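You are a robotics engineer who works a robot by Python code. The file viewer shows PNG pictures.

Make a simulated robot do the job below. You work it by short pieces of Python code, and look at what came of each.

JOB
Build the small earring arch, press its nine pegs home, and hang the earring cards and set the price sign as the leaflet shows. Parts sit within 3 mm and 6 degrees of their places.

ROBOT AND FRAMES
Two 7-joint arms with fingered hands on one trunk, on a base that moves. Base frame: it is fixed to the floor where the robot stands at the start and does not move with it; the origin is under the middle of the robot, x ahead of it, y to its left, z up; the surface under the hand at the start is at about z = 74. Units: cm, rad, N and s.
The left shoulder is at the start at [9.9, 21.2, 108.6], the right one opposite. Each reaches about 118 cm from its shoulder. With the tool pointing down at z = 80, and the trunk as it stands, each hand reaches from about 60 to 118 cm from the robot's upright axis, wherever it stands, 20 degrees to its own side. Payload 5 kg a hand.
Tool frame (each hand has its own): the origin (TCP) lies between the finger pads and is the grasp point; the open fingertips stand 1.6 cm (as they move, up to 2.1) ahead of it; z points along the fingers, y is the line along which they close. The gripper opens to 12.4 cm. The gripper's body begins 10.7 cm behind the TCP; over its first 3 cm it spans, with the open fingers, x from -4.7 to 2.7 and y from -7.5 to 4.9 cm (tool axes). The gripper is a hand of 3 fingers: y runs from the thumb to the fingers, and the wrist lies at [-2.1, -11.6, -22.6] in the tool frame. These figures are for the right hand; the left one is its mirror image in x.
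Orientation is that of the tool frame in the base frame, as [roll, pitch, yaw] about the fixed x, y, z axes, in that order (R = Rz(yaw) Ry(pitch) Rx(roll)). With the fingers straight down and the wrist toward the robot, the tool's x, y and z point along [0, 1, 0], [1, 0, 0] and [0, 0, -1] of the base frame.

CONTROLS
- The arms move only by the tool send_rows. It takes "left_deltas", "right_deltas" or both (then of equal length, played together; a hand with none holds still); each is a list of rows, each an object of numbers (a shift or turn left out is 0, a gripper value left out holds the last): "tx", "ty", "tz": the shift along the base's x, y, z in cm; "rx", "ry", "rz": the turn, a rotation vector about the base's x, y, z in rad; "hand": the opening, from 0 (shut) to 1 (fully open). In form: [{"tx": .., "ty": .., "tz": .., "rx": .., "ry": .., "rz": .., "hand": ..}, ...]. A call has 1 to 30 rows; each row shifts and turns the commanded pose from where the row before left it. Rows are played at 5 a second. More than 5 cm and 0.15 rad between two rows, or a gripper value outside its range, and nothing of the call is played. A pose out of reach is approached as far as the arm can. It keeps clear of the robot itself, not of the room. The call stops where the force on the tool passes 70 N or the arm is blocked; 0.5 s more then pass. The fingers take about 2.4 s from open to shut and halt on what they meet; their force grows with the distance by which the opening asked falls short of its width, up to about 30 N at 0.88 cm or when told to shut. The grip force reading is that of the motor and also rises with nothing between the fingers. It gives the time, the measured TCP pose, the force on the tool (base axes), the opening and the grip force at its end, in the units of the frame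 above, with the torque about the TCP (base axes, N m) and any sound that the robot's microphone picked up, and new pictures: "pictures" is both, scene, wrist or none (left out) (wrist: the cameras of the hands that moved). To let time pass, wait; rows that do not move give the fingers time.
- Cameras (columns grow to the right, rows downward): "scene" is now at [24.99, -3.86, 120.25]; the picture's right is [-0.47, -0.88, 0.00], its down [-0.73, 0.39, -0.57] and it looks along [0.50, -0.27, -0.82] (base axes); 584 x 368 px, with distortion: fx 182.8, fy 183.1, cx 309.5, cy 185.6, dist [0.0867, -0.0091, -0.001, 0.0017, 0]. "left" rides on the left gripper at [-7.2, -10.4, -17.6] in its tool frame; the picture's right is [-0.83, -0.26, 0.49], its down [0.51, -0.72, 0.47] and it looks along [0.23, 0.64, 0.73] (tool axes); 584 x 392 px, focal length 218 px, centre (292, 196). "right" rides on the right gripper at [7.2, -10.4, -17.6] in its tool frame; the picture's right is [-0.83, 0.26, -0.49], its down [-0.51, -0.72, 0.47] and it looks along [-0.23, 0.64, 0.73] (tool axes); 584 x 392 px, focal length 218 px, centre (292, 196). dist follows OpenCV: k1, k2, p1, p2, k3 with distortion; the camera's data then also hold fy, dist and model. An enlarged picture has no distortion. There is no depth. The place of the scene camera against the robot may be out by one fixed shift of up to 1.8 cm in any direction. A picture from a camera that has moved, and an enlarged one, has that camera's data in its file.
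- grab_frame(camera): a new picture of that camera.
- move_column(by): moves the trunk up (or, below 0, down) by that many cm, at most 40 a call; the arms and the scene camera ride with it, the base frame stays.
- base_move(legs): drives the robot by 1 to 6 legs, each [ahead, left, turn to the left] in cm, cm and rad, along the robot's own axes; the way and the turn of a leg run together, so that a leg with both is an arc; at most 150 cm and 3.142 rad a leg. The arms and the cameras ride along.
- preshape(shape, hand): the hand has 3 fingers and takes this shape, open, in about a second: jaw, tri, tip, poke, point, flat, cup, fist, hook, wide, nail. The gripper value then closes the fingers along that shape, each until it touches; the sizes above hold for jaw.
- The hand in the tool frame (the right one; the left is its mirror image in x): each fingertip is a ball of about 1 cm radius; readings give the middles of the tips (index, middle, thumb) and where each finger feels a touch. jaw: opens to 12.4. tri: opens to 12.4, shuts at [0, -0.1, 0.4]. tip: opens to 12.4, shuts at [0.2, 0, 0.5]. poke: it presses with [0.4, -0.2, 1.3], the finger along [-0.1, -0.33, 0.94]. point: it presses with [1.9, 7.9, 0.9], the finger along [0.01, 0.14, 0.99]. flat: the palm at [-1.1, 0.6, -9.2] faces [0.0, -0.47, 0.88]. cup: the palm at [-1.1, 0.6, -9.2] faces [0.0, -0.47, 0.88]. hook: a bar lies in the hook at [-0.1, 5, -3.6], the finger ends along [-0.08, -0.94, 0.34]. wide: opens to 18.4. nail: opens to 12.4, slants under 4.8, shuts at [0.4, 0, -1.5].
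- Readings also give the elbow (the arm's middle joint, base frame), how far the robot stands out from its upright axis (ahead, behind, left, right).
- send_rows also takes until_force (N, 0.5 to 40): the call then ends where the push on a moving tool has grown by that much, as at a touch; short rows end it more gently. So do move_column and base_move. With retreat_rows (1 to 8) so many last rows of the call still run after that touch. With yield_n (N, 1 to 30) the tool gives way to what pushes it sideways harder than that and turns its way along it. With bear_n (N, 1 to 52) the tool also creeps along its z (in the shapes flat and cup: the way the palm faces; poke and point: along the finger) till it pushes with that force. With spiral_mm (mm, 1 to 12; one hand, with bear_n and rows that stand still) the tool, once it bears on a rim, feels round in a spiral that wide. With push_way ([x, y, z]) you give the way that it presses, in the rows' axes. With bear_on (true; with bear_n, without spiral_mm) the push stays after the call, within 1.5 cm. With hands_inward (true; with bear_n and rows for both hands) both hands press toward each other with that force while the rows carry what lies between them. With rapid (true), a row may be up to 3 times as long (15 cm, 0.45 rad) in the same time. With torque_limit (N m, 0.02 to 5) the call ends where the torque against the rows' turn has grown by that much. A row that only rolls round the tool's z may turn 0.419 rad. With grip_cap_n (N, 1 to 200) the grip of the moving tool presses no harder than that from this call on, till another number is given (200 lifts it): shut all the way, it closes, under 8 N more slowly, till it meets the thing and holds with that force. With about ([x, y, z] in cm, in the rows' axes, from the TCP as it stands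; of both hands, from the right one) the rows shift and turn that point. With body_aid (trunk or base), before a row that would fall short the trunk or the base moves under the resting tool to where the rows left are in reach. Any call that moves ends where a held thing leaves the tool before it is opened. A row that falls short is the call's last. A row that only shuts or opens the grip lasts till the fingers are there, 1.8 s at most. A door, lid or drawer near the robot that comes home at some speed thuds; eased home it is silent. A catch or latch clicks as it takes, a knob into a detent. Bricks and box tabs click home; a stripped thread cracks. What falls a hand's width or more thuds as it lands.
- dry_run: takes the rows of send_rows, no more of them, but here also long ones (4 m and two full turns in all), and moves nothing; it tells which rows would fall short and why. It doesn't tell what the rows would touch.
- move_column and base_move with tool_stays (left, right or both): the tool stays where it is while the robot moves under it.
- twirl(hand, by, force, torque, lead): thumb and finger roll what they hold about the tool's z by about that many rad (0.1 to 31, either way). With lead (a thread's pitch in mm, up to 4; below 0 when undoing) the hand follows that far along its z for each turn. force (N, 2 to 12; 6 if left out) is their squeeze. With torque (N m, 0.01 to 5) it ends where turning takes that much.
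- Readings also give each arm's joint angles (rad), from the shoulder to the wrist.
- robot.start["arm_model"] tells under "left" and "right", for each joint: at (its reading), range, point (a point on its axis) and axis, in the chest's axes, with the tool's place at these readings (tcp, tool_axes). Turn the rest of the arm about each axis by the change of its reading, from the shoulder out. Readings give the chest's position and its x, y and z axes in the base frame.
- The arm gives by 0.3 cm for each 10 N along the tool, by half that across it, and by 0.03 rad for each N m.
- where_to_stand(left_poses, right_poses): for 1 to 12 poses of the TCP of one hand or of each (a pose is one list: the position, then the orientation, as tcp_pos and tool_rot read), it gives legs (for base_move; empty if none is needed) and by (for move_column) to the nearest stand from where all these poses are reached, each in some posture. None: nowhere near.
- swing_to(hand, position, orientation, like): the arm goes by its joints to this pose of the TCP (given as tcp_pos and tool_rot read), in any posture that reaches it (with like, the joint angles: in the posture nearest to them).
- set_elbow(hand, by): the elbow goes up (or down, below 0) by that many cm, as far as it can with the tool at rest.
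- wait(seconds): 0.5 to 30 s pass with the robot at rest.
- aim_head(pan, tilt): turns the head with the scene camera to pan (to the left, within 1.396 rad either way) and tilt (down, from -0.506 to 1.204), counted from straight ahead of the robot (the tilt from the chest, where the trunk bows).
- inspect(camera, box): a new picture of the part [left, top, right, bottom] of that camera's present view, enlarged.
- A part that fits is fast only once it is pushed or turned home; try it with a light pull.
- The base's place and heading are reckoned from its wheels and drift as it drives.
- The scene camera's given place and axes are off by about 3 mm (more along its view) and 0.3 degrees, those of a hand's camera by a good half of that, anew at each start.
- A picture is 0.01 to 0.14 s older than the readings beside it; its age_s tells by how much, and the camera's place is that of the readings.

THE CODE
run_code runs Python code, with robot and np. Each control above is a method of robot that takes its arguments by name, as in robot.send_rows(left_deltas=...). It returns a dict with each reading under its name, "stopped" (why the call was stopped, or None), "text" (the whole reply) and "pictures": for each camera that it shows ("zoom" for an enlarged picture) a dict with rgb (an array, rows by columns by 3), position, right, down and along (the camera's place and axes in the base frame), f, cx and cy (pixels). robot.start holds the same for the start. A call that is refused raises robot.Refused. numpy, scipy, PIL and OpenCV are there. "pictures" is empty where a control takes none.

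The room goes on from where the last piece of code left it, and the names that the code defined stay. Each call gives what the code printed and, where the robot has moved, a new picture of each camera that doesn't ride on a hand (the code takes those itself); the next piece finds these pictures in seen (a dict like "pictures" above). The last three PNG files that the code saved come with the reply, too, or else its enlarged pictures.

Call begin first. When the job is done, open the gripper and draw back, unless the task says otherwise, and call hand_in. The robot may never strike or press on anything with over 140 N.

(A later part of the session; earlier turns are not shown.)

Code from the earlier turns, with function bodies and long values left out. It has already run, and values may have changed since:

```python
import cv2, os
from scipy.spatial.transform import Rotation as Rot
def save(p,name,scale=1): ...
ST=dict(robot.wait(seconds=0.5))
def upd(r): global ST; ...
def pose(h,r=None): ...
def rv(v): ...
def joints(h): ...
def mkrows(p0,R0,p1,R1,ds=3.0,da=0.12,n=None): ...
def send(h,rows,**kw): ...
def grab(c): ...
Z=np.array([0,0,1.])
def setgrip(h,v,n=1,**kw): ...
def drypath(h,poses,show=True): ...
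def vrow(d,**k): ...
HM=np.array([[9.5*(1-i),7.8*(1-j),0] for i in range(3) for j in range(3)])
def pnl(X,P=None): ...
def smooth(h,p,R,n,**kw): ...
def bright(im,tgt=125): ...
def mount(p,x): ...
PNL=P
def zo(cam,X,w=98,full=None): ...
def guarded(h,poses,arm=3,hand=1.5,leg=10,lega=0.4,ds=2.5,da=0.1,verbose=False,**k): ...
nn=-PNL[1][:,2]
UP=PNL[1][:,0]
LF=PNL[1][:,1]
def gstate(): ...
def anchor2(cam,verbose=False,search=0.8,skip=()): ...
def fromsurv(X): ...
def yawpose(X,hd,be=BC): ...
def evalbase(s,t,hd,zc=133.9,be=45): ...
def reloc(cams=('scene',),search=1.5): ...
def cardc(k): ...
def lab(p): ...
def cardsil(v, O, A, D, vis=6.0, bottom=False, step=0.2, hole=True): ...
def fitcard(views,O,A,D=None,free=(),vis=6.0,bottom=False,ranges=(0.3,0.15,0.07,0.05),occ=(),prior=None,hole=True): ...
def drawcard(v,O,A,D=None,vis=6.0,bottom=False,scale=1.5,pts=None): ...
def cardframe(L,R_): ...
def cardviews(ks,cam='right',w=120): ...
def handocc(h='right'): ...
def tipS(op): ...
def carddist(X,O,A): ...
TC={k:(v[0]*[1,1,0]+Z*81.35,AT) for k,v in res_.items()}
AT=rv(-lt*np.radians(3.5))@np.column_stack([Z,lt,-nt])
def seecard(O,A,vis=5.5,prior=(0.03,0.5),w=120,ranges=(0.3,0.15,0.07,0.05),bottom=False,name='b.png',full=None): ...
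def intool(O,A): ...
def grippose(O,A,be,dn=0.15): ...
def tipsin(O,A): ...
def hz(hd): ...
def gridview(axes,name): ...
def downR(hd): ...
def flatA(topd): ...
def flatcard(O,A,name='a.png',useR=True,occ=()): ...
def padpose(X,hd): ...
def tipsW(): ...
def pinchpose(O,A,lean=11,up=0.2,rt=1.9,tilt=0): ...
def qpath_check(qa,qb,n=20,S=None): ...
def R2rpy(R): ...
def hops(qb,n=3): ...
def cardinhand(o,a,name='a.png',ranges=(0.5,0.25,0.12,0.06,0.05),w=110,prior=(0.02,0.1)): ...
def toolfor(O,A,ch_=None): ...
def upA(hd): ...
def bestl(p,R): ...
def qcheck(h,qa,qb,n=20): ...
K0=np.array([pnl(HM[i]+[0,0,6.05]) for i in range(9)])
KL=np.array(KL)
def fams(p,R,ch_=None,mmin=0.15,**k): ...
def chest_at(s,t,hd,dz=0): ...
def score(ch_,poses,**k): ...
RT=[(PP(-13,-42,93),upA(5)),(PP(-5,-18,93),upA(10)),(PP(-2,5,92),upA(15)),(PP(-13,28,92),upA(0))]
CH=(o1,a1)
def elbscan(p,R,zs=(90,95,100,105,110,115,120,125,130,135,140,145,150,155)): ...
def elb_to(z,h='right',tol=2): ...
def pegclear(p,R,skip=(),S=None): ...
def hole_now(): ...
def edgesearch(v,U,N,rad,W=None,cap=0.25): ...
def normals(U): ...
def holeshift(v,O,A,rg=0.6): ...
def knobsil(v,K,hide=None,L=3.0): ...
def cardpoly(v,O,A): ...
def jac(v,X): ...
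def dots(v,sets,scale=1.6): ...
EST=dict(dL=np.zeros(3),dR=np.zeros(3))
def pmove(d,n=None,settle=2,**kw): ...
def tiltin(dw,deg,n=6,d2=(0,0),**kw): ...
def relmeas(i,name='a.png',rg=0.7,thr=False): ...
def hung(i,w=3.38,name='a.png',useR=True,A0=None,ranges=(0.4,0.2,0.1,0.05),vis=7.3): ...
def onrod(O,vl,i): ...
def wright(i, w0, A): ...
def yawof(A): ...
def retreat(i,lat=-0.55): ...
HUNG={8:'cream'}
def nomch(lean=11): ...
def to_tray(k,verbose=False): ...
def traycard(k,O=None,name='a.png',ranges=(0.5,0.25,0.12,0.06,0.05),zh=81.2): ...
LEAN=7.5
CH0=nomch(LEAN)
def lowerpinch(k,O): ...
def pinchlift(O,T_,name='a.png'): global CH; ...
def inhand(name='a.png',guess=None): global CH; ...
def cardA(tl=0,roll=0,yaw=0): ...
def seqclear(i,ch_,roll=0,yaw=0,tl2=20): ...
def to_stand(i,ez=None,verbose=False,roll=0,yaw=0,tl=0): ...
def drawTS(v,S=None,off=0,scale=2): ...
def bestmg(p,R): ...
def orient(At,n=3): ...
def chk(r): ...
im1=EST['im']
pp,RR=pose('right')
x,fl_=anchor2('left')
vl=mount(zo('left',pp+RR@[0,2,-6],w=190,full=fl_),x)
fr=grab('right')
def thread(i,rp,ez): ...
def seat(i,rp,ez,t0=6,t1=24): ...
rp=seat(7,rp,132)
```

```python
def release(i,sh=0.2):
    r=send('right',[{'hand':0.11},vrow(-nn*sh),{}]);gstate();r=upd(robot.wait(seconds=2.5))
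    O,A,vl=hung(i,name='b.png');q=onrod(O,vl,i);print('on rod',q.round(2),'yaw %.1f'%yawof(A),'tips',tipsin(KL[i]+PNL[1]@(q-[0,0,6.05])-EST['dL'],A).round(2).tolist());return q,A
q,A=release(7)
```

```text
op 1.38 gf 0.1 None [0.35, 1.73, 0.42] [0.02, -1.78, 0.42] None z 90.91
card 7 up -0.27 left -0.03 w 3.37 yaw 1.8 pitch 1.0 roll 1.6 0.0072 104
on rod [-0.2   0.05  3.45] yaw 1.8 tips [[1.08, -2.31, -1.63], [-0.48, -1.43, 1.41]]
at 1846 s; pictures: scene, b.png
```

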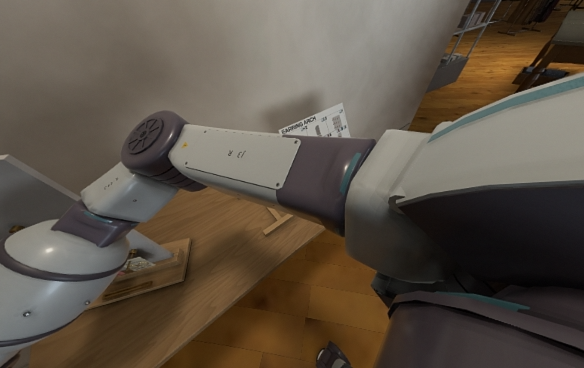

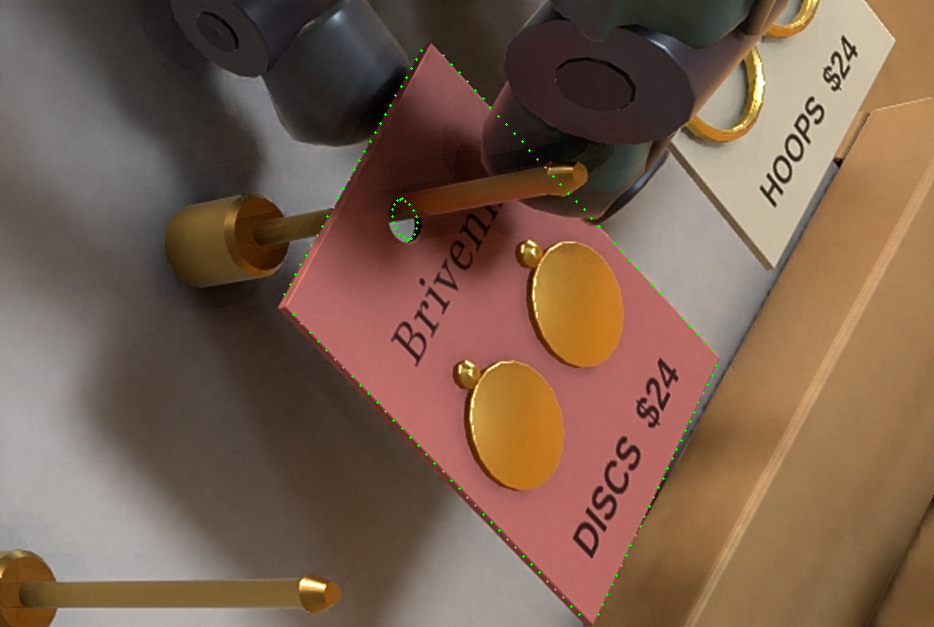

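```python
def retreat(i,ez,lat=-0.3,up=2.4,un=20):
    pp,RR=pose('right');d0=PNL[1]@np.array([0.2,lat,0]);d1=PNL[1]@np.array([up,lat,0.1])
    ps=[(pp+d0,RR),(pp+d1,RR),(pp+d1-nn*2.5,rv(LF*np.radians(8))@RR),(pp+d1-nn*9,rv(LF*np.radians(un))@RR)]
    cl=[pegclear(p+EST['dL'],R,skip=(i,)) for p,R in ps];print(cl)
    if min(min(c_) for c_ in cl)<0.1: raise RuntimeError('tight')
    if not drypath('right',ps): raise RuntimeError('dry')
    for (p,R),n in zip(ps,(1,5,4,5)):
        p0,R0=pose('right');chk(send('right',mkrows(p0,R0,p,R,n=n)))
        if n==5 and ST['right_elbow'][2]<ez-3: elb_to(ez,tol=2)
    print(joints('right'))
retreat(7,133)
upd(robot.wait(seconds=1))
for i in (8,7):
    O,A,vl=hung(i,name='ab'[i-7]+'.png');print(onrod(O,vl,i))
```

```text
[(0.72, 0.87), (0.84, 0.97), (0.84, 2.83), (3.3, 8.46)]
every row is in reach
elbow [34.13, -5.31, 132.23] [ 1.87 -0.16 -2.18  1.45  0.95 -1.84  2.72]
elbow [34.54, -7.06, 132.56] [ 1.86 -0.12 -2.01  1.52  1.13 -1.75  2.69]
[ 1.86 -0.12 -2.01  1.52  1.13 -1.75  2.69]
card 8 up -0.27 left -0.27 w 3.26 yaw 1.5 pitch 0.3 roll -0.7 0.0009 130
[-0.12 -0.01  3.44]
card 7 up -0.22 left 0.00 w 3.41 yaw 1.8 pitch 1.0 roll 1.6 0.0065 116
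[-0.19  0.04  3.45]
at 1854 s; pictures: scene, b.png, a.png
```

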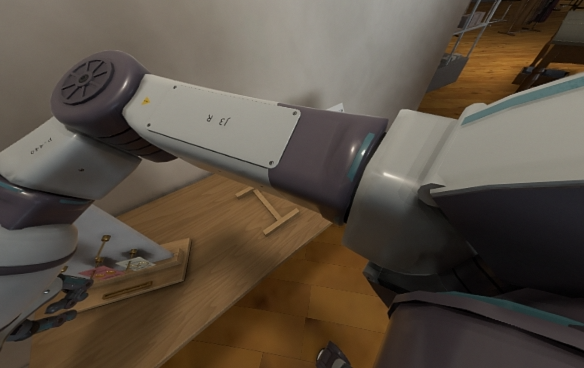

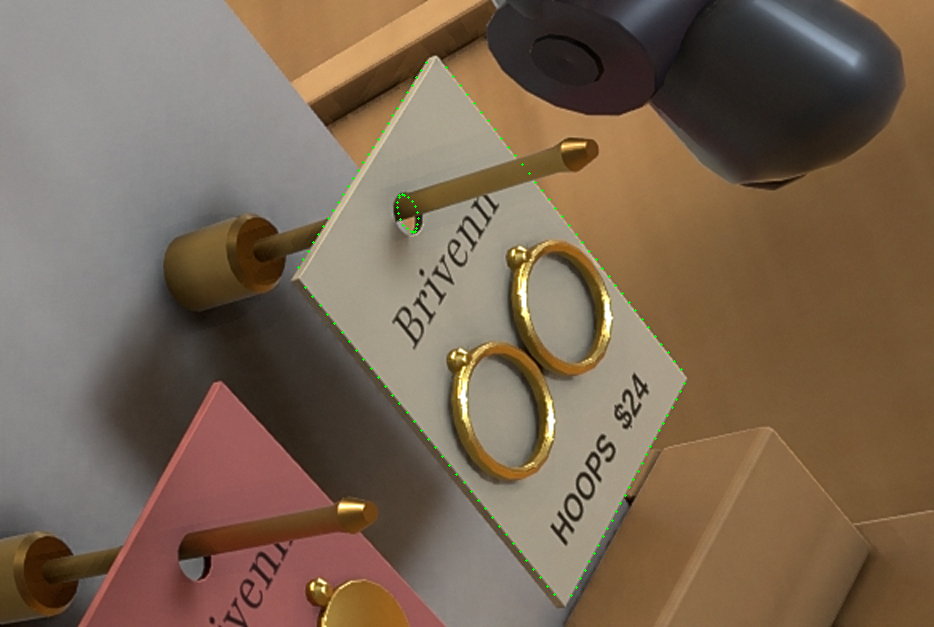

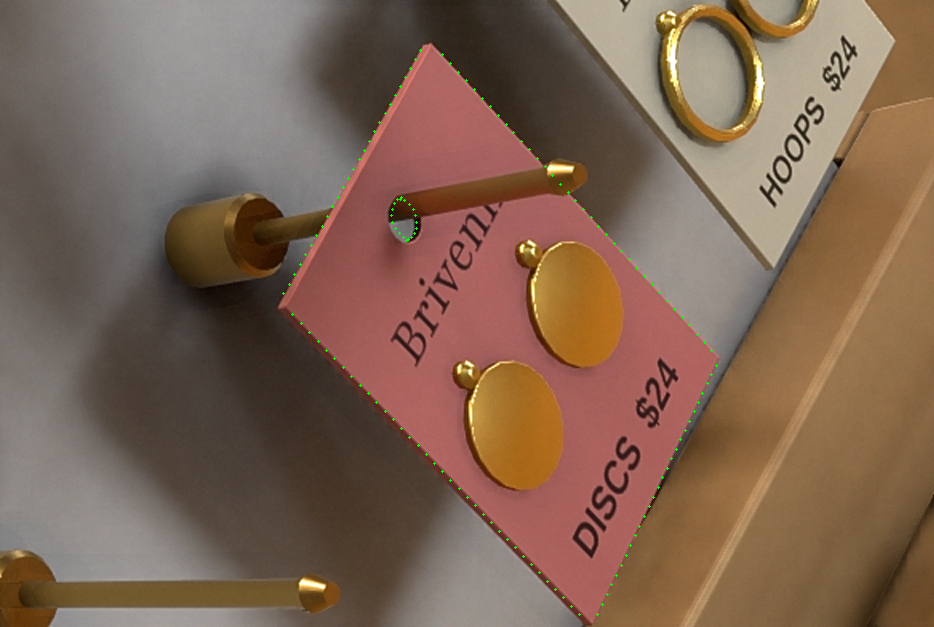

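```python
HUNG[7]='pink'
def to_tray(k,verbose=False):
    pp,RR=pose('right');O=pp+RR@CH0[0];h_=(PNL[1].T@(O-PNL[0]))[0];ez=O[2]+38
    guarded('right',[toolfor(pnl([h_,-14,14]),cardA(0,0,10),CH0)],arm=3,hand=1.0,leg=10,lega=0.4,verbose=verbose)
    guarded('right',[toolfor(RT[3][0]+Z*(h_+9.5)*0.7,RT[3][1],CH0)],arm=4,hand=1.5,leg=12,lega=0.4,verbose=verbose)
    guarded('right',[toolfor(*RT[2],CH0)],arm=4,hand=2,leg=14,lega=0.4,verbose=verbose);elb_to(106,tol=3)
    p,R=pinchpose(*TC[k],lean=LEAN)
    guarded('right',[toolfor(*RT[1],CH0),(p+Z*9,R)],arm=4,hand=2,leg=14,lega=0.4,verbose=verbose)
    setgrip('right',0.14,n=0);smooth('right',p+Z*4,R,5);upd(robot.wait(seconds=0.5));print(joints('right'))
to_tray('t0');O,A=traycard('t0',name='b.png');O,T_=lowerpinch('t0',O)
```

```text
elbow [-0.69, -57.06, 107.09] [ 0.5   0.97 -0.38  2.11  0.57 -1.18  0.89]
[-0.66  0.94  0.74  1.82  1.15 -0.58  0.23]
t0 [-14.54 -39.57  81.11] [-14.58 -39.55  81.2 ] rot [ 0.8  0.4 -0. ] 0.0022 72
t0 [-14.57 -39.52  81.05] [-14.68 -39.48  81.2 ] rot [0.9 0.7 0. ] 0.0032 69
[[0.17, -2.17, -1.89], [-0.02, -1.77, 2.1]]
at 1879 s; pictures: scene, b.png, a.png
```

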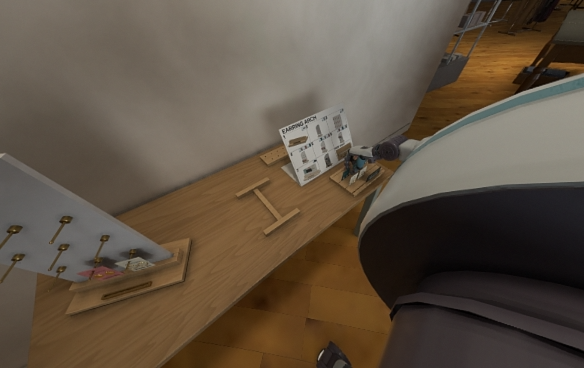

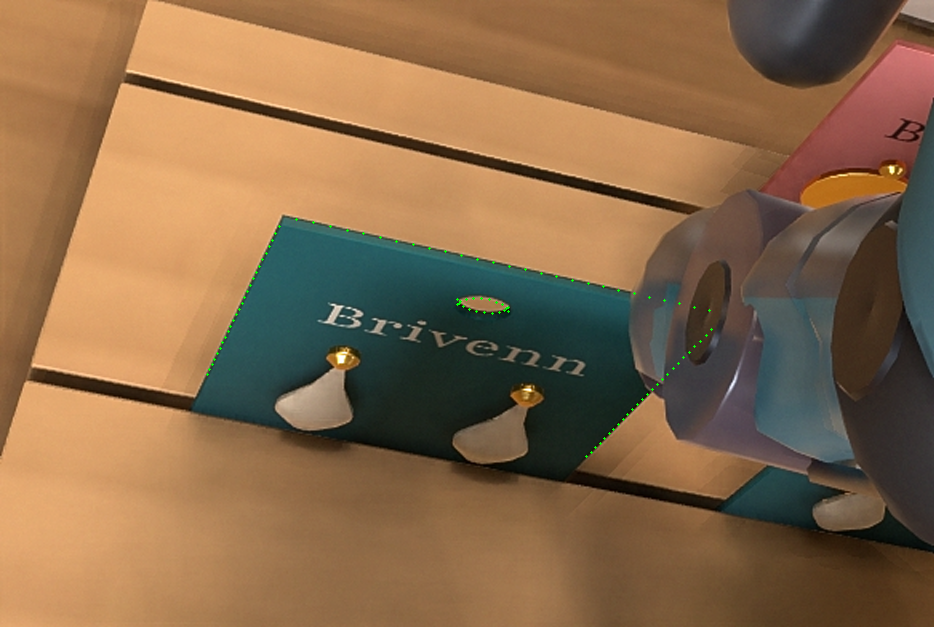

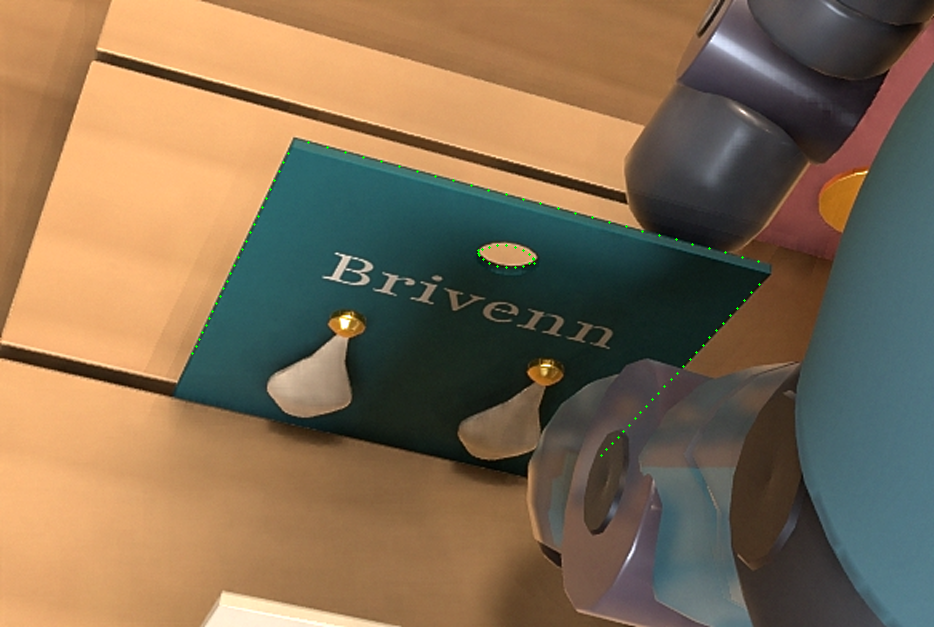

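```python
def pinchlift(O,T_,name='a.png',out=0.3):
    d=np.array([0.12,-1.92,out])-T_
    if np.linalg.norm(d)>0.1: send('right',[vrow(AT@d),{}])
    r=send('right',[{'hand':0.0},{},{}],grip_cap_n=12);gstate()
    if not ST.get('right_touch'): raise RuntimeError('no touch')
    r=send('right',[vrow(AT[:,0]*0.4)]*4+[vrow(AT[:,0]*0.8)]*2,until_force=6)
    if r['stopped']: raise RuntimeError('lift')
    pp,RR=pose('right');smooth('right',pp+Z*8,RR,6);upd(robot.wait(seconds=0.5));gstate()
    inhand(name)
pinchlift(O,T_)
def plan(i):
    best=None
    for roll in (-6,-4.5,-3,-1.5,0,1.5):
        for yaw in (0,-2,-4):
            for t1 in (18,21,24,27):
                cl=[]
                for w_,tl in ((7,6),(5.1,6),(4.4,(6+t1)/2),(3.35-0.325*np.sin(np.radians(t1)),t1)):
                    p,R=toolfor(pnl(HM[i]+[0,0,w_]),cardA(tl,roll,yaw));cl.append(pegclear(p,R,skip=(i,)))
                cl.append(pegclear(p+PNL[1]@[2.4,-0.3,0.2],R,skip=(i,)));cl=np.array(cl);pc=cl[:,0].min();fc=cl[3:,1].min()
                s=min(pc,0.8)+1.5*min(fc,0.5)-0.012*t1-0.03*abs(yaw)-0.01*abs(roll)
                if best is None or s>best[0]: best=(s,roll,yaw,t1,pc,fc,p,R)
    s,roll,yaw,t1,pc,fc,p,R=best;mg=bestmg(p,R);print('plan',i,'roll',roll,'yaw',yaw,'tilt',t1,'pegs',pc,'panel',fc,'margin',mg);return roll,yaw,t1,mg[1]
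PLN=plan(6)
```

```text
op 0.28 gf 11.6 [[0.22, 0.35, 0.41], None, [0.25, 0.19, 0.31]] [0.28, 0.96, 0.56] [0.08, -0.73, 0.21] [1.08, -0.44, 0.12] z 81.61
  op 0.16 gf 4.8 [[0.16, 0.21, 0.44], None, [0.19, 0.14, 0.36]] [0.28, 0.96, 0.56] [0.12, -0.82, 0.28] [-0.42, -0.09, 0.02] z 92.93
inhand [ 1.99 -0.25  0.85] [ 0.18  0.08 -0.98] [-0.17 -0.98 -0.11] 0.0039 106 slide -0.13 pinch [ 0.13 -1.87  0.04] gf 4.8
plan 6 roll -1.5 yaw 0 tilt 21 pegs 0.85 panel 0.64 margin (0.21, 123)
at 1885 s; pictures: scene, a.png
```

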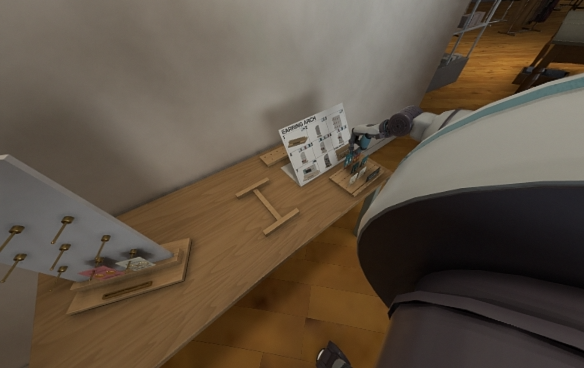

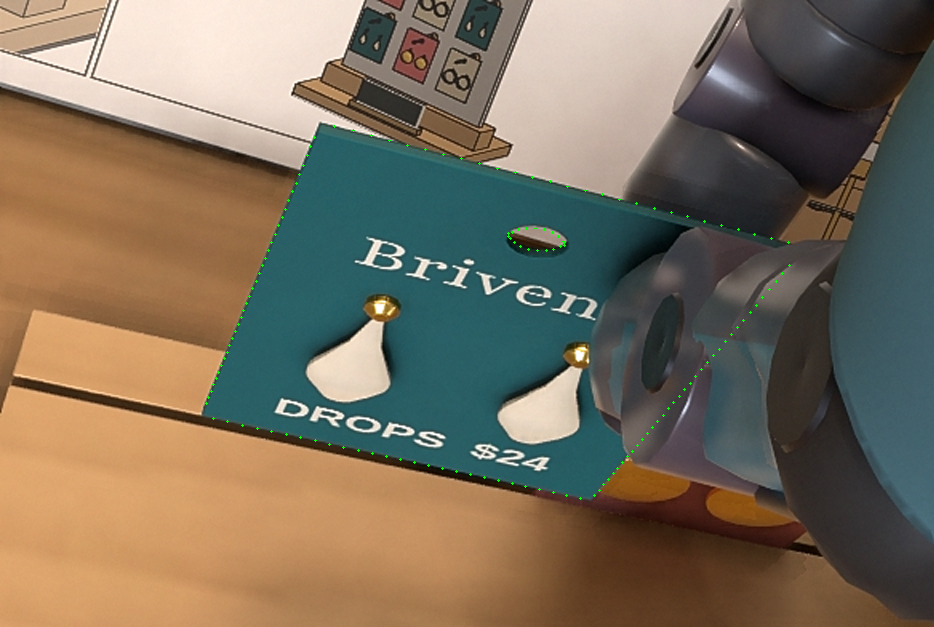

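```python
def approach(i,PLN):
    roll,yaw,t1,ez=PLN
    to_stand(i,ez=ez+4,roll=roll,yaw=yaw,tl=6)
    EST['dL']=np.zeros(3);EST['dR']=np.zeros(3)
    O,A=hole_now();chk(pmove(np.array([0,0,10.8])-PNL[1].T@(O-pnl(HM[i]))))
    rp=relmeas(i,None,rg=0.9);im=EST['im']
    if EST['q'][0]>0.06: save(im,'a.png');raise RuntimeError('views disagree')
    chk(pmove(np.array([0,0,3.5])-rp));chk(pmove([0,0,-2.1],until_force=2.5));rp=relmeas(i,None,rg=0.45);save(np.vstack([im,EST['im']]),'a.png');gstate()
    pp,RR=pose('right');print(joints('right'),pegclear(pp+EST['dL'],RR,skip=(i,)));return rp
rp=approach(6,PLN)
```

```text
elbow [6.45, -62.6, 127.03] [ 1.47  1.28 -1.61  2.11  0.55 -0.86  1.44]
elbow [27.83, -44.83, 126.84] [ 1.71  0.7  -1.95  2.26  0.46 -1.54  2.22]
elbow [35.47, -20.74, 126.03] [ 1.72  0.17 -1.95  1.95  0.74 -1.8   2.57]
elbow [32.69, -3.12, 126.16] [ 1.72 -0.21 -1.96  1.3   0.84 -1.75  2.49]
  op 0.0 gf 5.4 [[0.17, 0.29, 0.49], None, [0.21, 0.2, 0.3]] [0.39, 0.95, 0.62] [0.17, -0.75, 0.31] None z 90.76
rel(up,left,gap) [0.08 0.04 4.48] res 0.006 L 0.44/0.40 R 0.47/0.39 K 0.47/0.41 full [ 0.07 -0.05  0.07]
rel(up,left,gap) [0.13 0.01 1.42] res 0.004 L 0.44/0.35 R 0.44/0.37 K 0.45/0.40 full [ 0.02  0.05 -0.02]
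  op 0.01 gf 5.5 [[0.24, 0.3, 0.41], None, [0.2, 0.1, 0.4]] [0.35, 0.98, 0.42] [0.17, -0.75, 0.31] [0.6, 0.0, -0.23] z 90.81
[ 1.52 -0.11 -1.68  1.28  0.5  -1.83  2.26] (0.96, 3.65)
at 1912 s; pictures: scene, a.png
```

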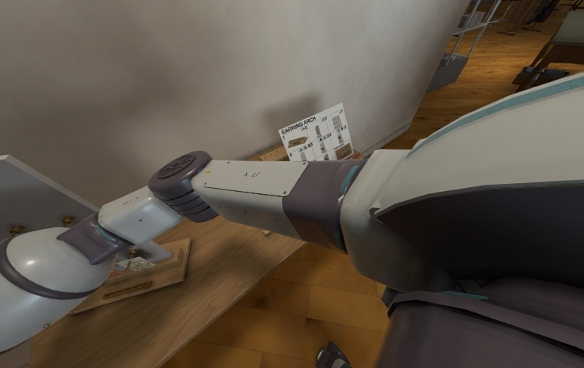

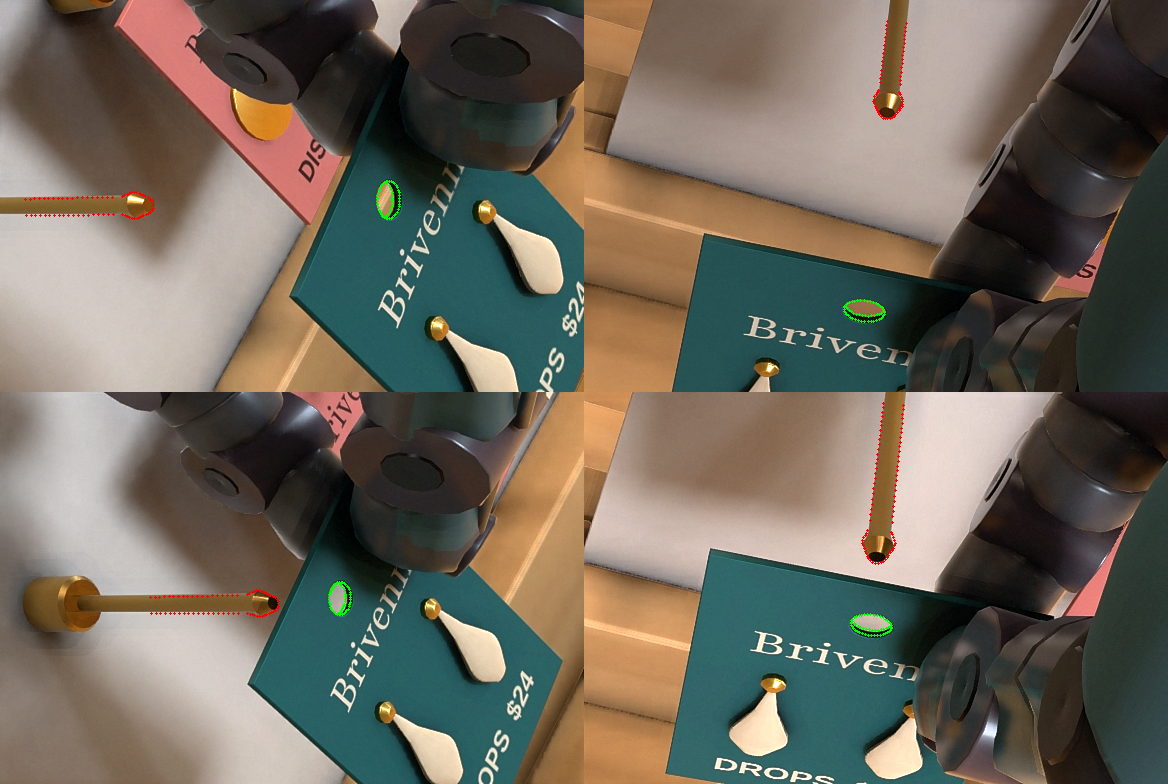

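```python
rp=thread(6,rp,PLN[3]+3)
```

```text
elbow [33.25, -5.28, 126.25] [ 1.73 -0.17 -1.96  1.28  0.83 -1.69  2.44]
rel(up,left,gap) [0.06 0.02 1.46] res 0.000 L 0.45/0.34 R 0.44/0.36 K 0.46/0.40 full [ 0.    0.09 -0.06]
rel(up,left,gap) [0.05 0.02 0.96] res 0.011 L 0.45/0.37 R 0.43/0.35 K 0.43/0.42 full [-0.05 -0.01 -0.02]
rel(up,left,gap) [-0.17 -0.08  0.36] res 0.000 L 0.48/0.39 R 0.30/0.20 K 0.47/0.44 lat [-0.16  0.14 -0.17]
rel(up,left,gap) [0.1  0.09 0.33] res 0.000 L 0.48/0.37 R 0.43/0.35 K 0.49/0.48 lat [ 0.09  0.07 -0.  ]
rel(up,left,gap) [ 0.01 -0.01  0.38] res 0.000 L 0.48/0.40 R 0.44/0.37 K 0.44/0.42 lat [-0.03  0.14 -0.11]
rel(up,left,gap) [ 0.   -0.08 -0.18] res 0.000 L 0.47/0.43 R 0.46/0.40 K 0.45/0.45 lat [-0.14  0.09 -0.13]
  op 0.01 gf 5.2 [[0.23, 0.19, 0.4], None, [0.15, 0.1, 0.43]] [0.33, 0.99, 0.6] [0.17, -0.75, 0.31] [-0.07, -0.25, -0.07] z 90.69
rel(up,left,gap) [-0.11 -0.06 -0.89] res 0.017 L 0.41/0.40 R 0.39/0.35 K 0.46/0.41 full [-0.08  0.08 -0.1 ]
[ 1.53 -0.09 -1.68  1.26  0.5  -1.8   2.24]
at 1920 s; pictures: scene, a.png
```

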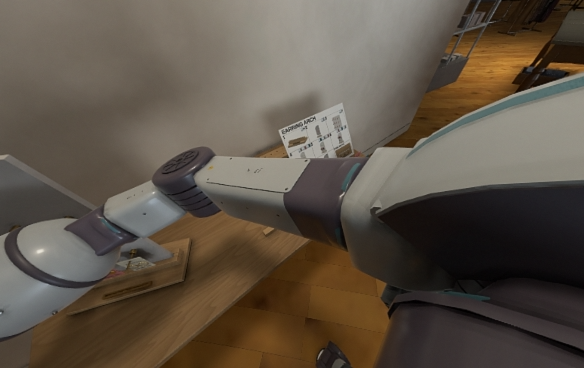

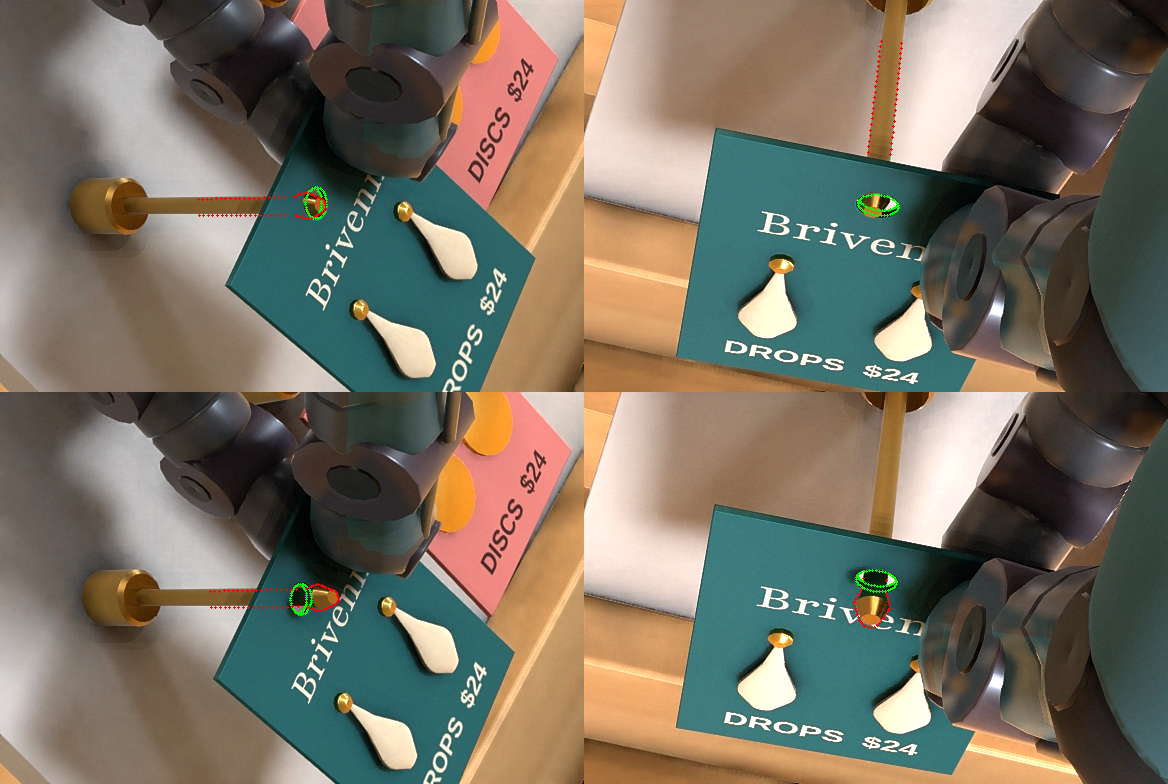

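```python
rp=seat(6,rp,PLN[3]+1,t1=PLN[2])
q,A=release(6,sh=0.0)
```

```text
elbow [33.0, -5.73, 123.75] [ 1.66 -0.16 -1.92  1.24  0.64 -1.77  2.39]
rel(up,left,gap) [ 0.18  0.14 -1.53] res 0.008 L 0.39/0.35 R 0.40/0.35 K 0.48/0.43 full [-0.06  0.1  -0.13]
[ 1.55 -0.16 -1.85  1.21  0.39 -1.87  2.32]
elbow [32.6, -3.6, 123.83] [ 1.68 -0.2  -2.02  1.22  0.62 -1.8   2.45]
rel(up,left,gap) [-0.   -0.1  -2.23] res 0.008 L 0.37/0.32 R 0.34/0.30 K 0.48/0.44 full [-0.09  0.11 -0.2 ]
rel(up,left,gap) [-0.03  0.1  -2.85] res 0.006 L 0.34/0.30 R 0.31/0.27 K 0.44/0.38 full [0.1  0.03 0.06]
  op 0.01 gf 5.5 [[0.16, 0.32, 0.42], None, [0.3, 0.2, 0.37]] [0.32, 1.01, 0.55] [0.17, -0.75, 0.31] [0.33, -0.28, -0.06] z 90.5
[ 1.63 -0.18 -1.96  1.2   0.53 -1.82  2.4 ] (0.99, 0.67) w 3.201835551784743 3.2335304163977776
  op 1.45 gf 0.1 None [0.2, 1.73, 0.5] [0.03, -1.69, 0.26] [-0.13, -0.18, 0.01] z 90.53
card 6 up -0.26 left 0.00 w 3.11 yaw -2.3 pitch -0.2 roll 1.3 0.0036 120
on rod [-0.19  0.06  3.19] yaw -2.3 tips [[0.99, -1.95, -1.43], [-0.35, -1.74, 1.68]]
at 1932 s; pictures: scene, a.png, b.png
```

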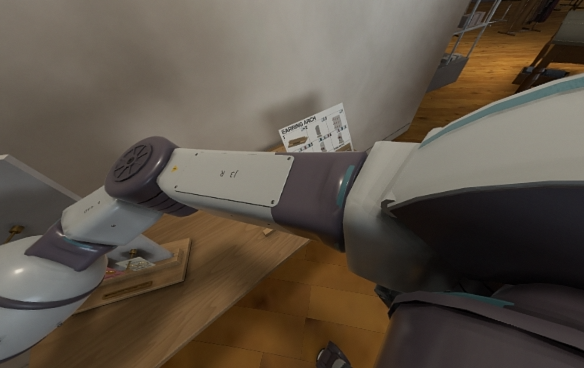

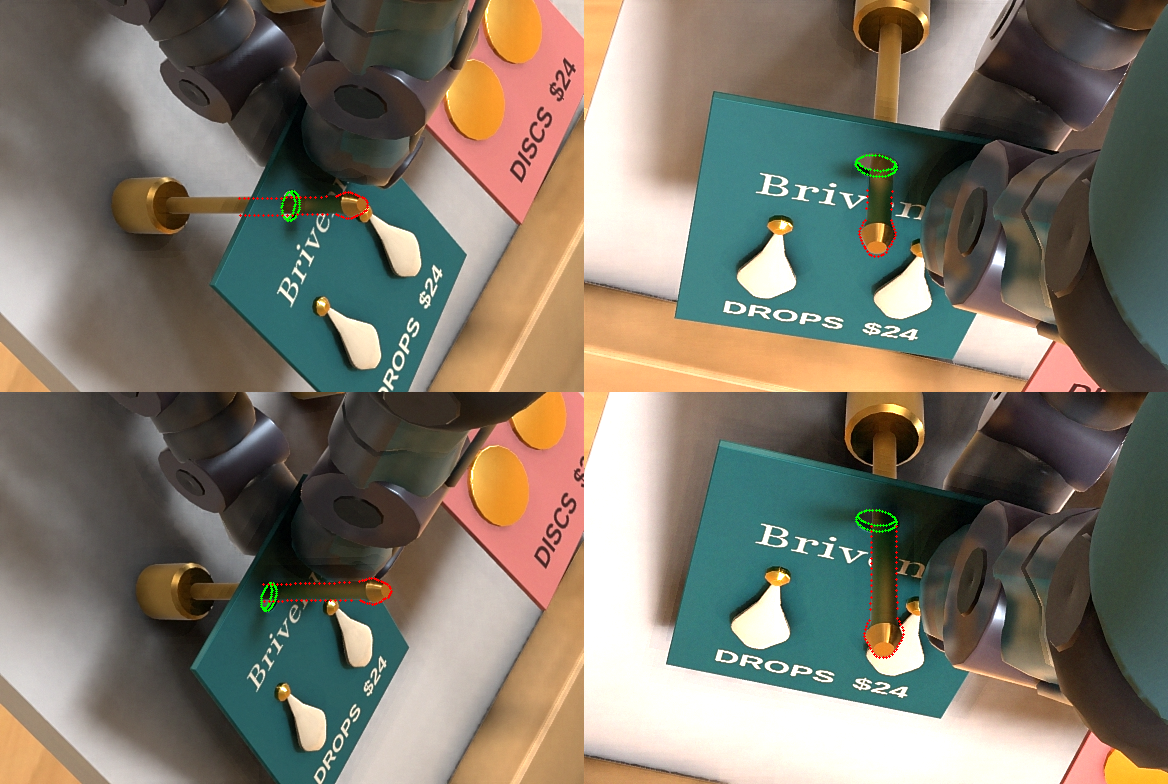

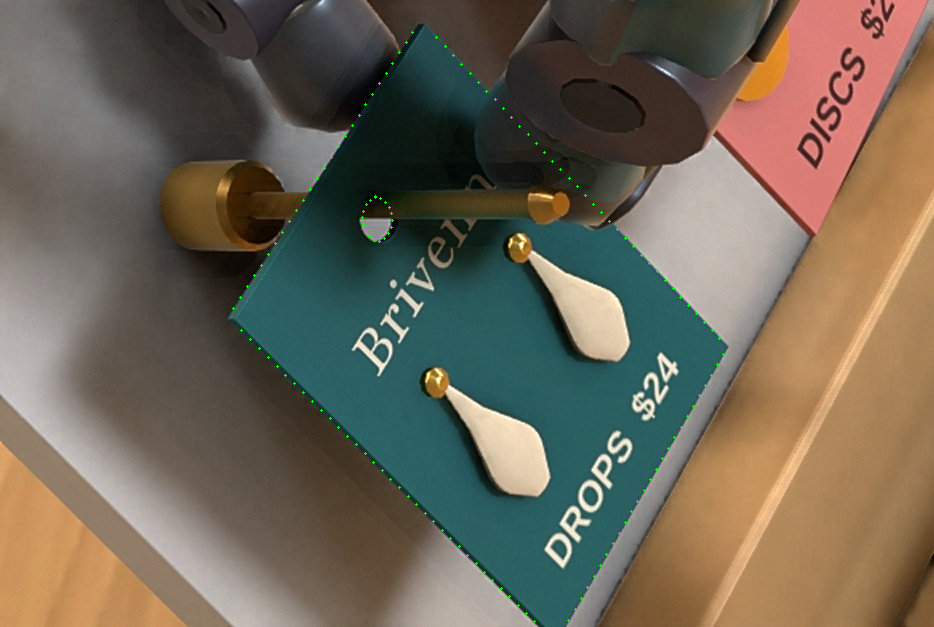

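```python
def hung2(i,name='a.png'):
    O,A,vl=hung(i,name=None);q=onrod(O,vl,i)
    KR=K0[i]+EST['dR'];Or=KR+PNL[1]@(q-[0,0,6.05]);vr=zo('right',(Or*2+KR)/3-Z*0.8,w=110)
    Uk,Nk,kn,n_=knobsil(vr,KR,None,L=1.8);k=vr['f']/((KR-vr['position'])@vr['along'])
    shk,sk,sk2=edgesearch(vr,Uk,Nk,int(0.45*k),W=np.where(kn,1.5,0.7));dK=np.linalg.pinv(jac(vr,KR))@shk;KR=KR+dK;Or=Or+dK
    pp,RR=pose('right');occ=handocc()
    O2,A2,D,e,ni=fitcard([vr],Or,A,vis=7.3,bottom=True,occ=occ,ranges=(0.25,0.12,0.06,0.05),prior=(0.05,0.5))
    Jl,Jr=jac(vl,O),jac(vr,O2);kl,kr=np.linalg.norm(Jl,2),np.linalg.norm(Jr,2)
    M=np.vstack([Jl/kl,Jr/kr]);y=np.r_[Jl@(O-KL[i])/kl,Jr@(O2-KR)/kr];r=np.linalg.lstsq(M,y,rcond=None)[0];rp=PNL[1].T@r+[0,0,6.05]
    im=drawcard(vr,O2,A2,vis=7.3,bottom=True,scale=1.0)
    for u in (Uk+shk): cv2.circle(im,(int(u[0]),int(u[1])),1,(255,0,0),-1)
    if name: save(np.hstack([drawcard(vl,O,A,vis=7.3,bottom=True,scale=1.0),im]),name)
    print('two views:',rp.round(2),'res %.3f'%np.abs(M@r-y).max(),'left only',q.round(2),'yaw L %.1f R %.1f'%(yawof(A),yawof(A2)),ni);return rp,A
q,A=hung2(6)
```

```text
card 6 up -0.25 left 0.01 w 3.11 yaw -2.3 pitch -0.2 roll 1.3 0.0041 117
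two views: [-0.07  0.15  3.29] res 0.020 left only [-0.19  0.06  3.18] yaw L -2.3 R -2.3 105
at 1932 s; pictures: a.png
```

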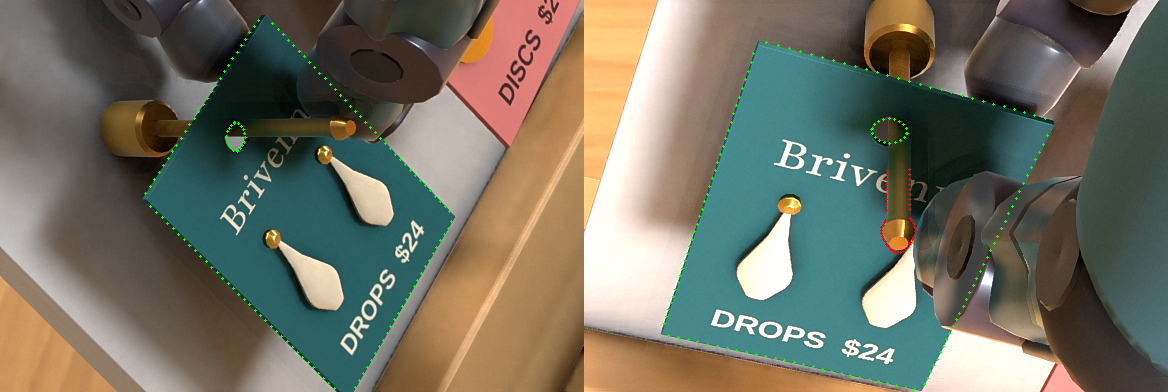

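```python
retreat(6,PLN[3]+2,lat=-0.1,un=15);upd(robot.wait(seconds=1));HUNG[6]='teal'
q,A=hung2(6,'a.png')
pp,RR=pose('right');smooth('right',pp-LF*7.8+UP*1,RR,6);upd(robot.wait(seconds=0.5))
q,A=hung2(7,'b.png')
```

```text
[(0.93, 0.65), (0.98, 0.75), (0.95, 2.61), (3.77, 8.6)]
every row is in reach
elbow [33.09, -4.53, 123.85] [ 1.68 -0.17 -1.96  1.24  0.56 -1.84  2.4 ]
elbow [32.7, -3.62, 124.87] [ 1.69 -0.19 -1.88  1.32  0.79 -1.81  2.45]
[ 1.69 -0.19 -1.88  1.32  0.79 -1.81  2.45]
card 6 up -0.20 left 0.04 w 3.15 yaw -2.3 pitch -0.3 roll 1.3 0.0037 131
two views: [-0.12  0.11  3.25] res 0.002 left only [-0.18  0.06  3.18] yaw L -2.3 R -2.6 139
card 7 up -0.21 left 0.02 w 3.43 yaw 1.8 pitch 0.5 roll 1.6 0.0057 114
two views: [-0.12  0.12  3.51] res 0.012 left only [-0.19  0.04  3.45] yaw L 1.8 R 1.3 135
at 1942 s; pictures: scene, a.png, b.png
```

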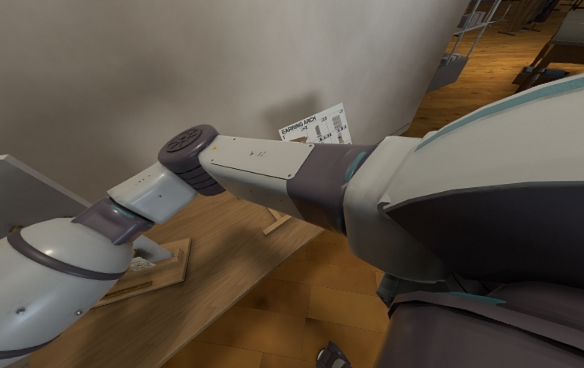

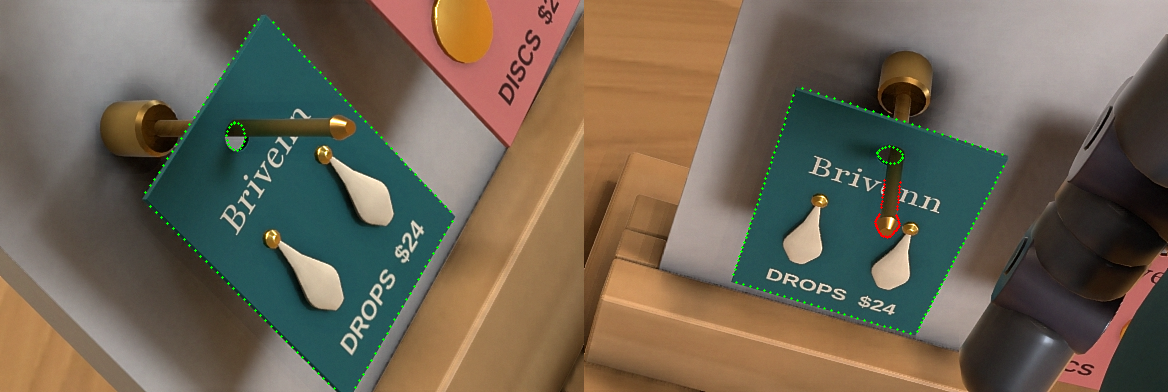

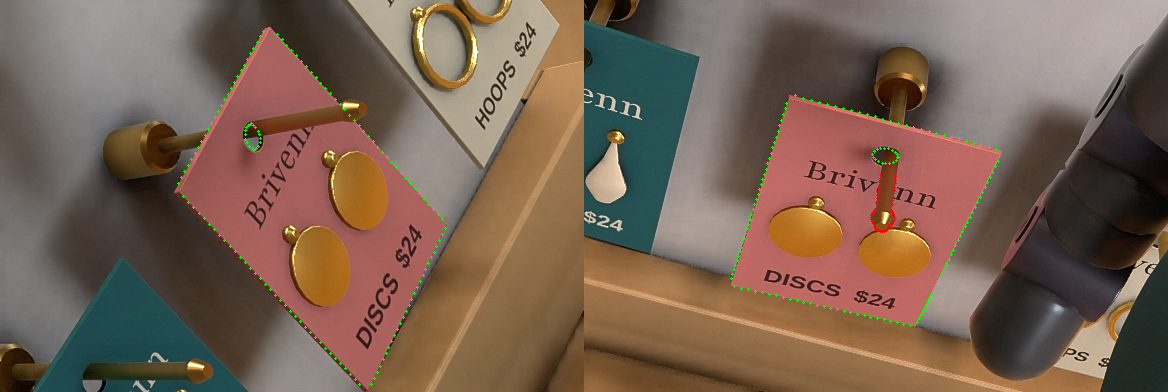

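```python
def knobR(i,rg=0.6):
    KR=K0[i]+EST['dR'];vr=zo('right',KR,w=98);Uk,Nk,kn,n_=knobsil(vr,KR,None,L=1.8);k=vr['f']/((KR-vr['position'])@vr['along'])
    shk,sk,sk2=edgesearch(vr,Uk,Nk,int(rg*k),W=np.where(kn,1.5,0.7));EST['dR']=EST['dR']+np.linalg.pinv(jac(vr,KR))@shk;print('dR',(PNL[1].T@EST['dR']).round(2),round(sk,2),round(sk2,2))
def regrab(i,q,PLN):
    global CH
    roll,yaw,t1,ez=PLN;CH=CH0
    def tgt(): return toolfor(K0[i]+EST['dR']+PNL[1]@(q-[0,0,6.05+0.1]),cardA(t1,roll,yaw))
    knobR(i);p,R=tgt();up=PNL[1]@np.array([2.5,-0.2,0.1])
    ps=[(p+up-nn*9,rv(LF*np.radians(t1-5))@R),(p+up-nn*2.5,rv(LF*np.radians(8))@R),(p+up-nn*0.3,R)]
    cl=[pegclear(p_-EST['dR'],R_,skip=(i,)) for p_,R_ in ps+[(p,R)]];print(cl)
    if min(min(c_) for c_ in cl)<0.15: raise RuntimeError('tight')
    if not drypath('right',ps+[(p,R)]): raise RuntimeError('dry')
    setgrip('right',0.13,n=0);smooth('right',*ps[0],4);elb_to(ez+3,tol=2)
    for p_,R_ in ps[1:]:
        p0,R0=pose('right');chk(send('right',mkrows(p0,R0,p_,R_,n=6),until_force=2.5))
    elb_to(ez+3,tol=2);knobR(i,0.4);p,R=tgt();p0,R0=pose('right')
    chk(send('right',mkrows(p0,R0,p+up,R,n=1)+mkrows(p+up,R,p,R,n=5)+[{},{}],until_force=2.5));EST['dL']=-EST['dR']
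    q2,A=hung2(i,'a.png');print('tips',tipsin(K0[i]+EST['dR']+PNL[1]@(q2-[0,0,6.05]),A).round(2).tolist(),joints('right'));return q2
CH=CH0;PLN=plan(7)
q=regrab(7,q,PLN)
```

```text
plan 7 roll 0 yaw 0 tilt 21 pegs 0.83 panel 0.5 margin (0.24, 132)
dR [-0.25  0.09  0.19] 0.4 0.34
[(3.63, 8.56), (1.06, 2.65), (1.05, 1.08), (0.97, 0.68)]
every row is in reach
elbow [34.4, -6.89, 134.16] [ 1.9  -0.13 -2.09  1.59  1.05 -1.69  2.69]
elbow [34.38, -5.37, 134.93] [ 1.93 -0.18 -2.26  1.51  0.93 -1.73  2.71]
dR [-0.25 -0.02  0.22] 0.4 0.33
card 7 up -0.25 left -0.01 w 3.40 yaw 1.8 pitch 0.5 roll 1.5 0.0071 113
two views: [-0.08  0.18  3.56] res 0.022 left only [-0.2   0.05  3.46] yaw L 1.8 R 1.4 109
tips [[0.82, -2.3, -1.43], [-0.61, -1.84, 1.82]] [ 1.8  -0.11 -2.15  1.49  0.75 -1.82  2.63]
at 1952 s; pictures: scene, a.png
```

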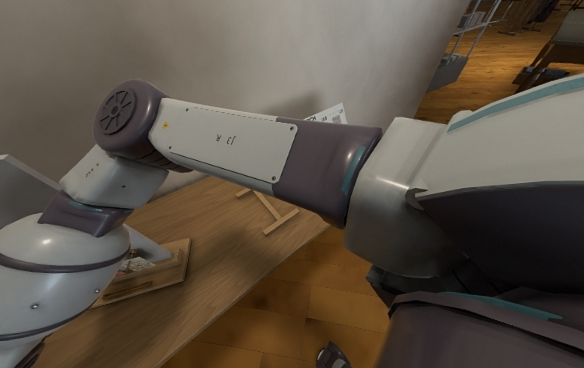

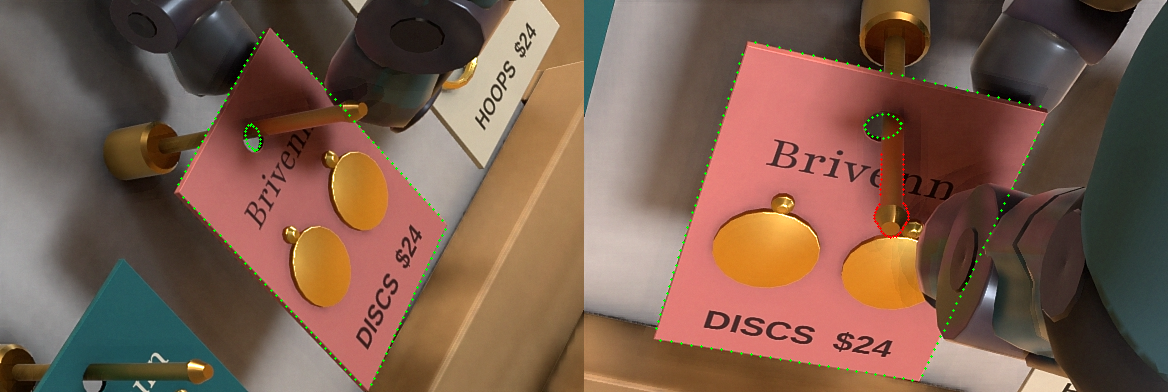

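```python
def fine(i,t1,rp=None,woff=0.0,n=5):
    wt=3.38-0.3*np.sin(np.radians(t1))+woff
    rp=relmeas(i,None,rg=0.35) if rp is None else rp
    for k in range(n):
        if abs(rp[2]+6.05-wt)<0.05 and abs(rp[1])<0.06 and -0.17<rp[0]<0.05: break
        d=np.array([-0.07,0,wt-6.05])-rp
        chk(pmove(d*(1 if np.linalg.norm(d)>0.3 else 0.8),n=2,settle=3,until_force=2.5));rp=relmeas(i,None,rg=0.3)
    save(EST['im'],'c.png');pp,RR=pose('right');print(joints('right'),pegclear(pp+EST['dL'],RR,skip=(i,)),'w %.2f aim %.2f'%(rp[2]+6.05,wt));return rp
def release(i,sh=0.0):
    r=send('right',[{'hand':0.11},vrow(-nn*sh),{}]);r=upd(robot.wait(seconds=2.5))
    q,A=hung2(i,'b.png');print('tips',tipsin(K0[i]+EST['dR']+PNL[1]@(q-[0,0,6.05]),A).round(2).tolist());return q,A
r=send('right',[{'hand':0.0},{},{},{}],grip_cap_n=12);gstate();inhand('a.png')
rp=fine(7,PLN[2]);q,A=release(7)
```

```text
op 0.0 gf 11.7 [[0.18, -0.14, 0.45], None, [0.04, -0.32, 0.42]] [0.42, 0.51, 0.4] [-0.04, -1.07, 0.41] [-0.07, -0.23, 0.17] z 90.53
inhand [ 2.26 -0.84  0.45] [ 0.13  0.03 -0.99] [-0.23 -0.97 -0.06] 0.0046 90 slide 0.21 pinch [-0.21 -2.14 -0.05] gf 11.7
rel(up,left,gap) [-0.09  0.14 -2.15] res 0.032 L 0.36/0.31 R 0.33/0.29 K 0.36/0.35 full [ 0.02  0.04 -0.02]
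rel(up,left,gap) [-0.14 -0.   -2.72] res 0.014 L 0.37/0.30 R 0.35/0.28 K 0.42/0.34 full [ 0.05  0.17 -0.12]
rel(up,left,gap) [-0.16  0.08 -2.73] res 0.015 L 0.38/0.34 R 0.34/0.29 K 0.41/0.35 full [-0.15  0.04 -0.16]
rel(up,left,gap) [-0.33 -0.23 -2.92] res 0.040 L 0.36/0.29 R 0.21/0.20 K 0.40/0.33 full [ 0.07  0.22 -0.16]
rel(up,left,gap) [-0.15  0.01 -2.66] res 0.030 L 0.36/0.29 R 0.32/0.20 K 0.35/0.31 full [-0.05  0.23 -0.26]
rel(up,left,gap) [ 0.31  0.18 -2.65] res 0.215 L 0.35/0.29 R 0.24/0.23 K 0.36/0.31 full [0.21 0.17 0.02]
[ 1.67 -0.03 -1.98  1.49  0.55 -1.91  2.48] (0.82, 0.09) w 3.40 aim 3.27
card 7 up -0.93 left -0.84 w 2.75 yaw 9.4 pitch -1.5 roll 3.5 0.0064 111
two views: [-0.28 -0.01  3.5 ] res 0.008 left only [-0.23  0.07  3.58] yaw L 9.4 R 9.9 102
tips [[0.83, -2.85, -1.66], [-0.37, -1.88, 1.49]]
at 1965 s; pictures: scene, a.png, c.png, b.png
```

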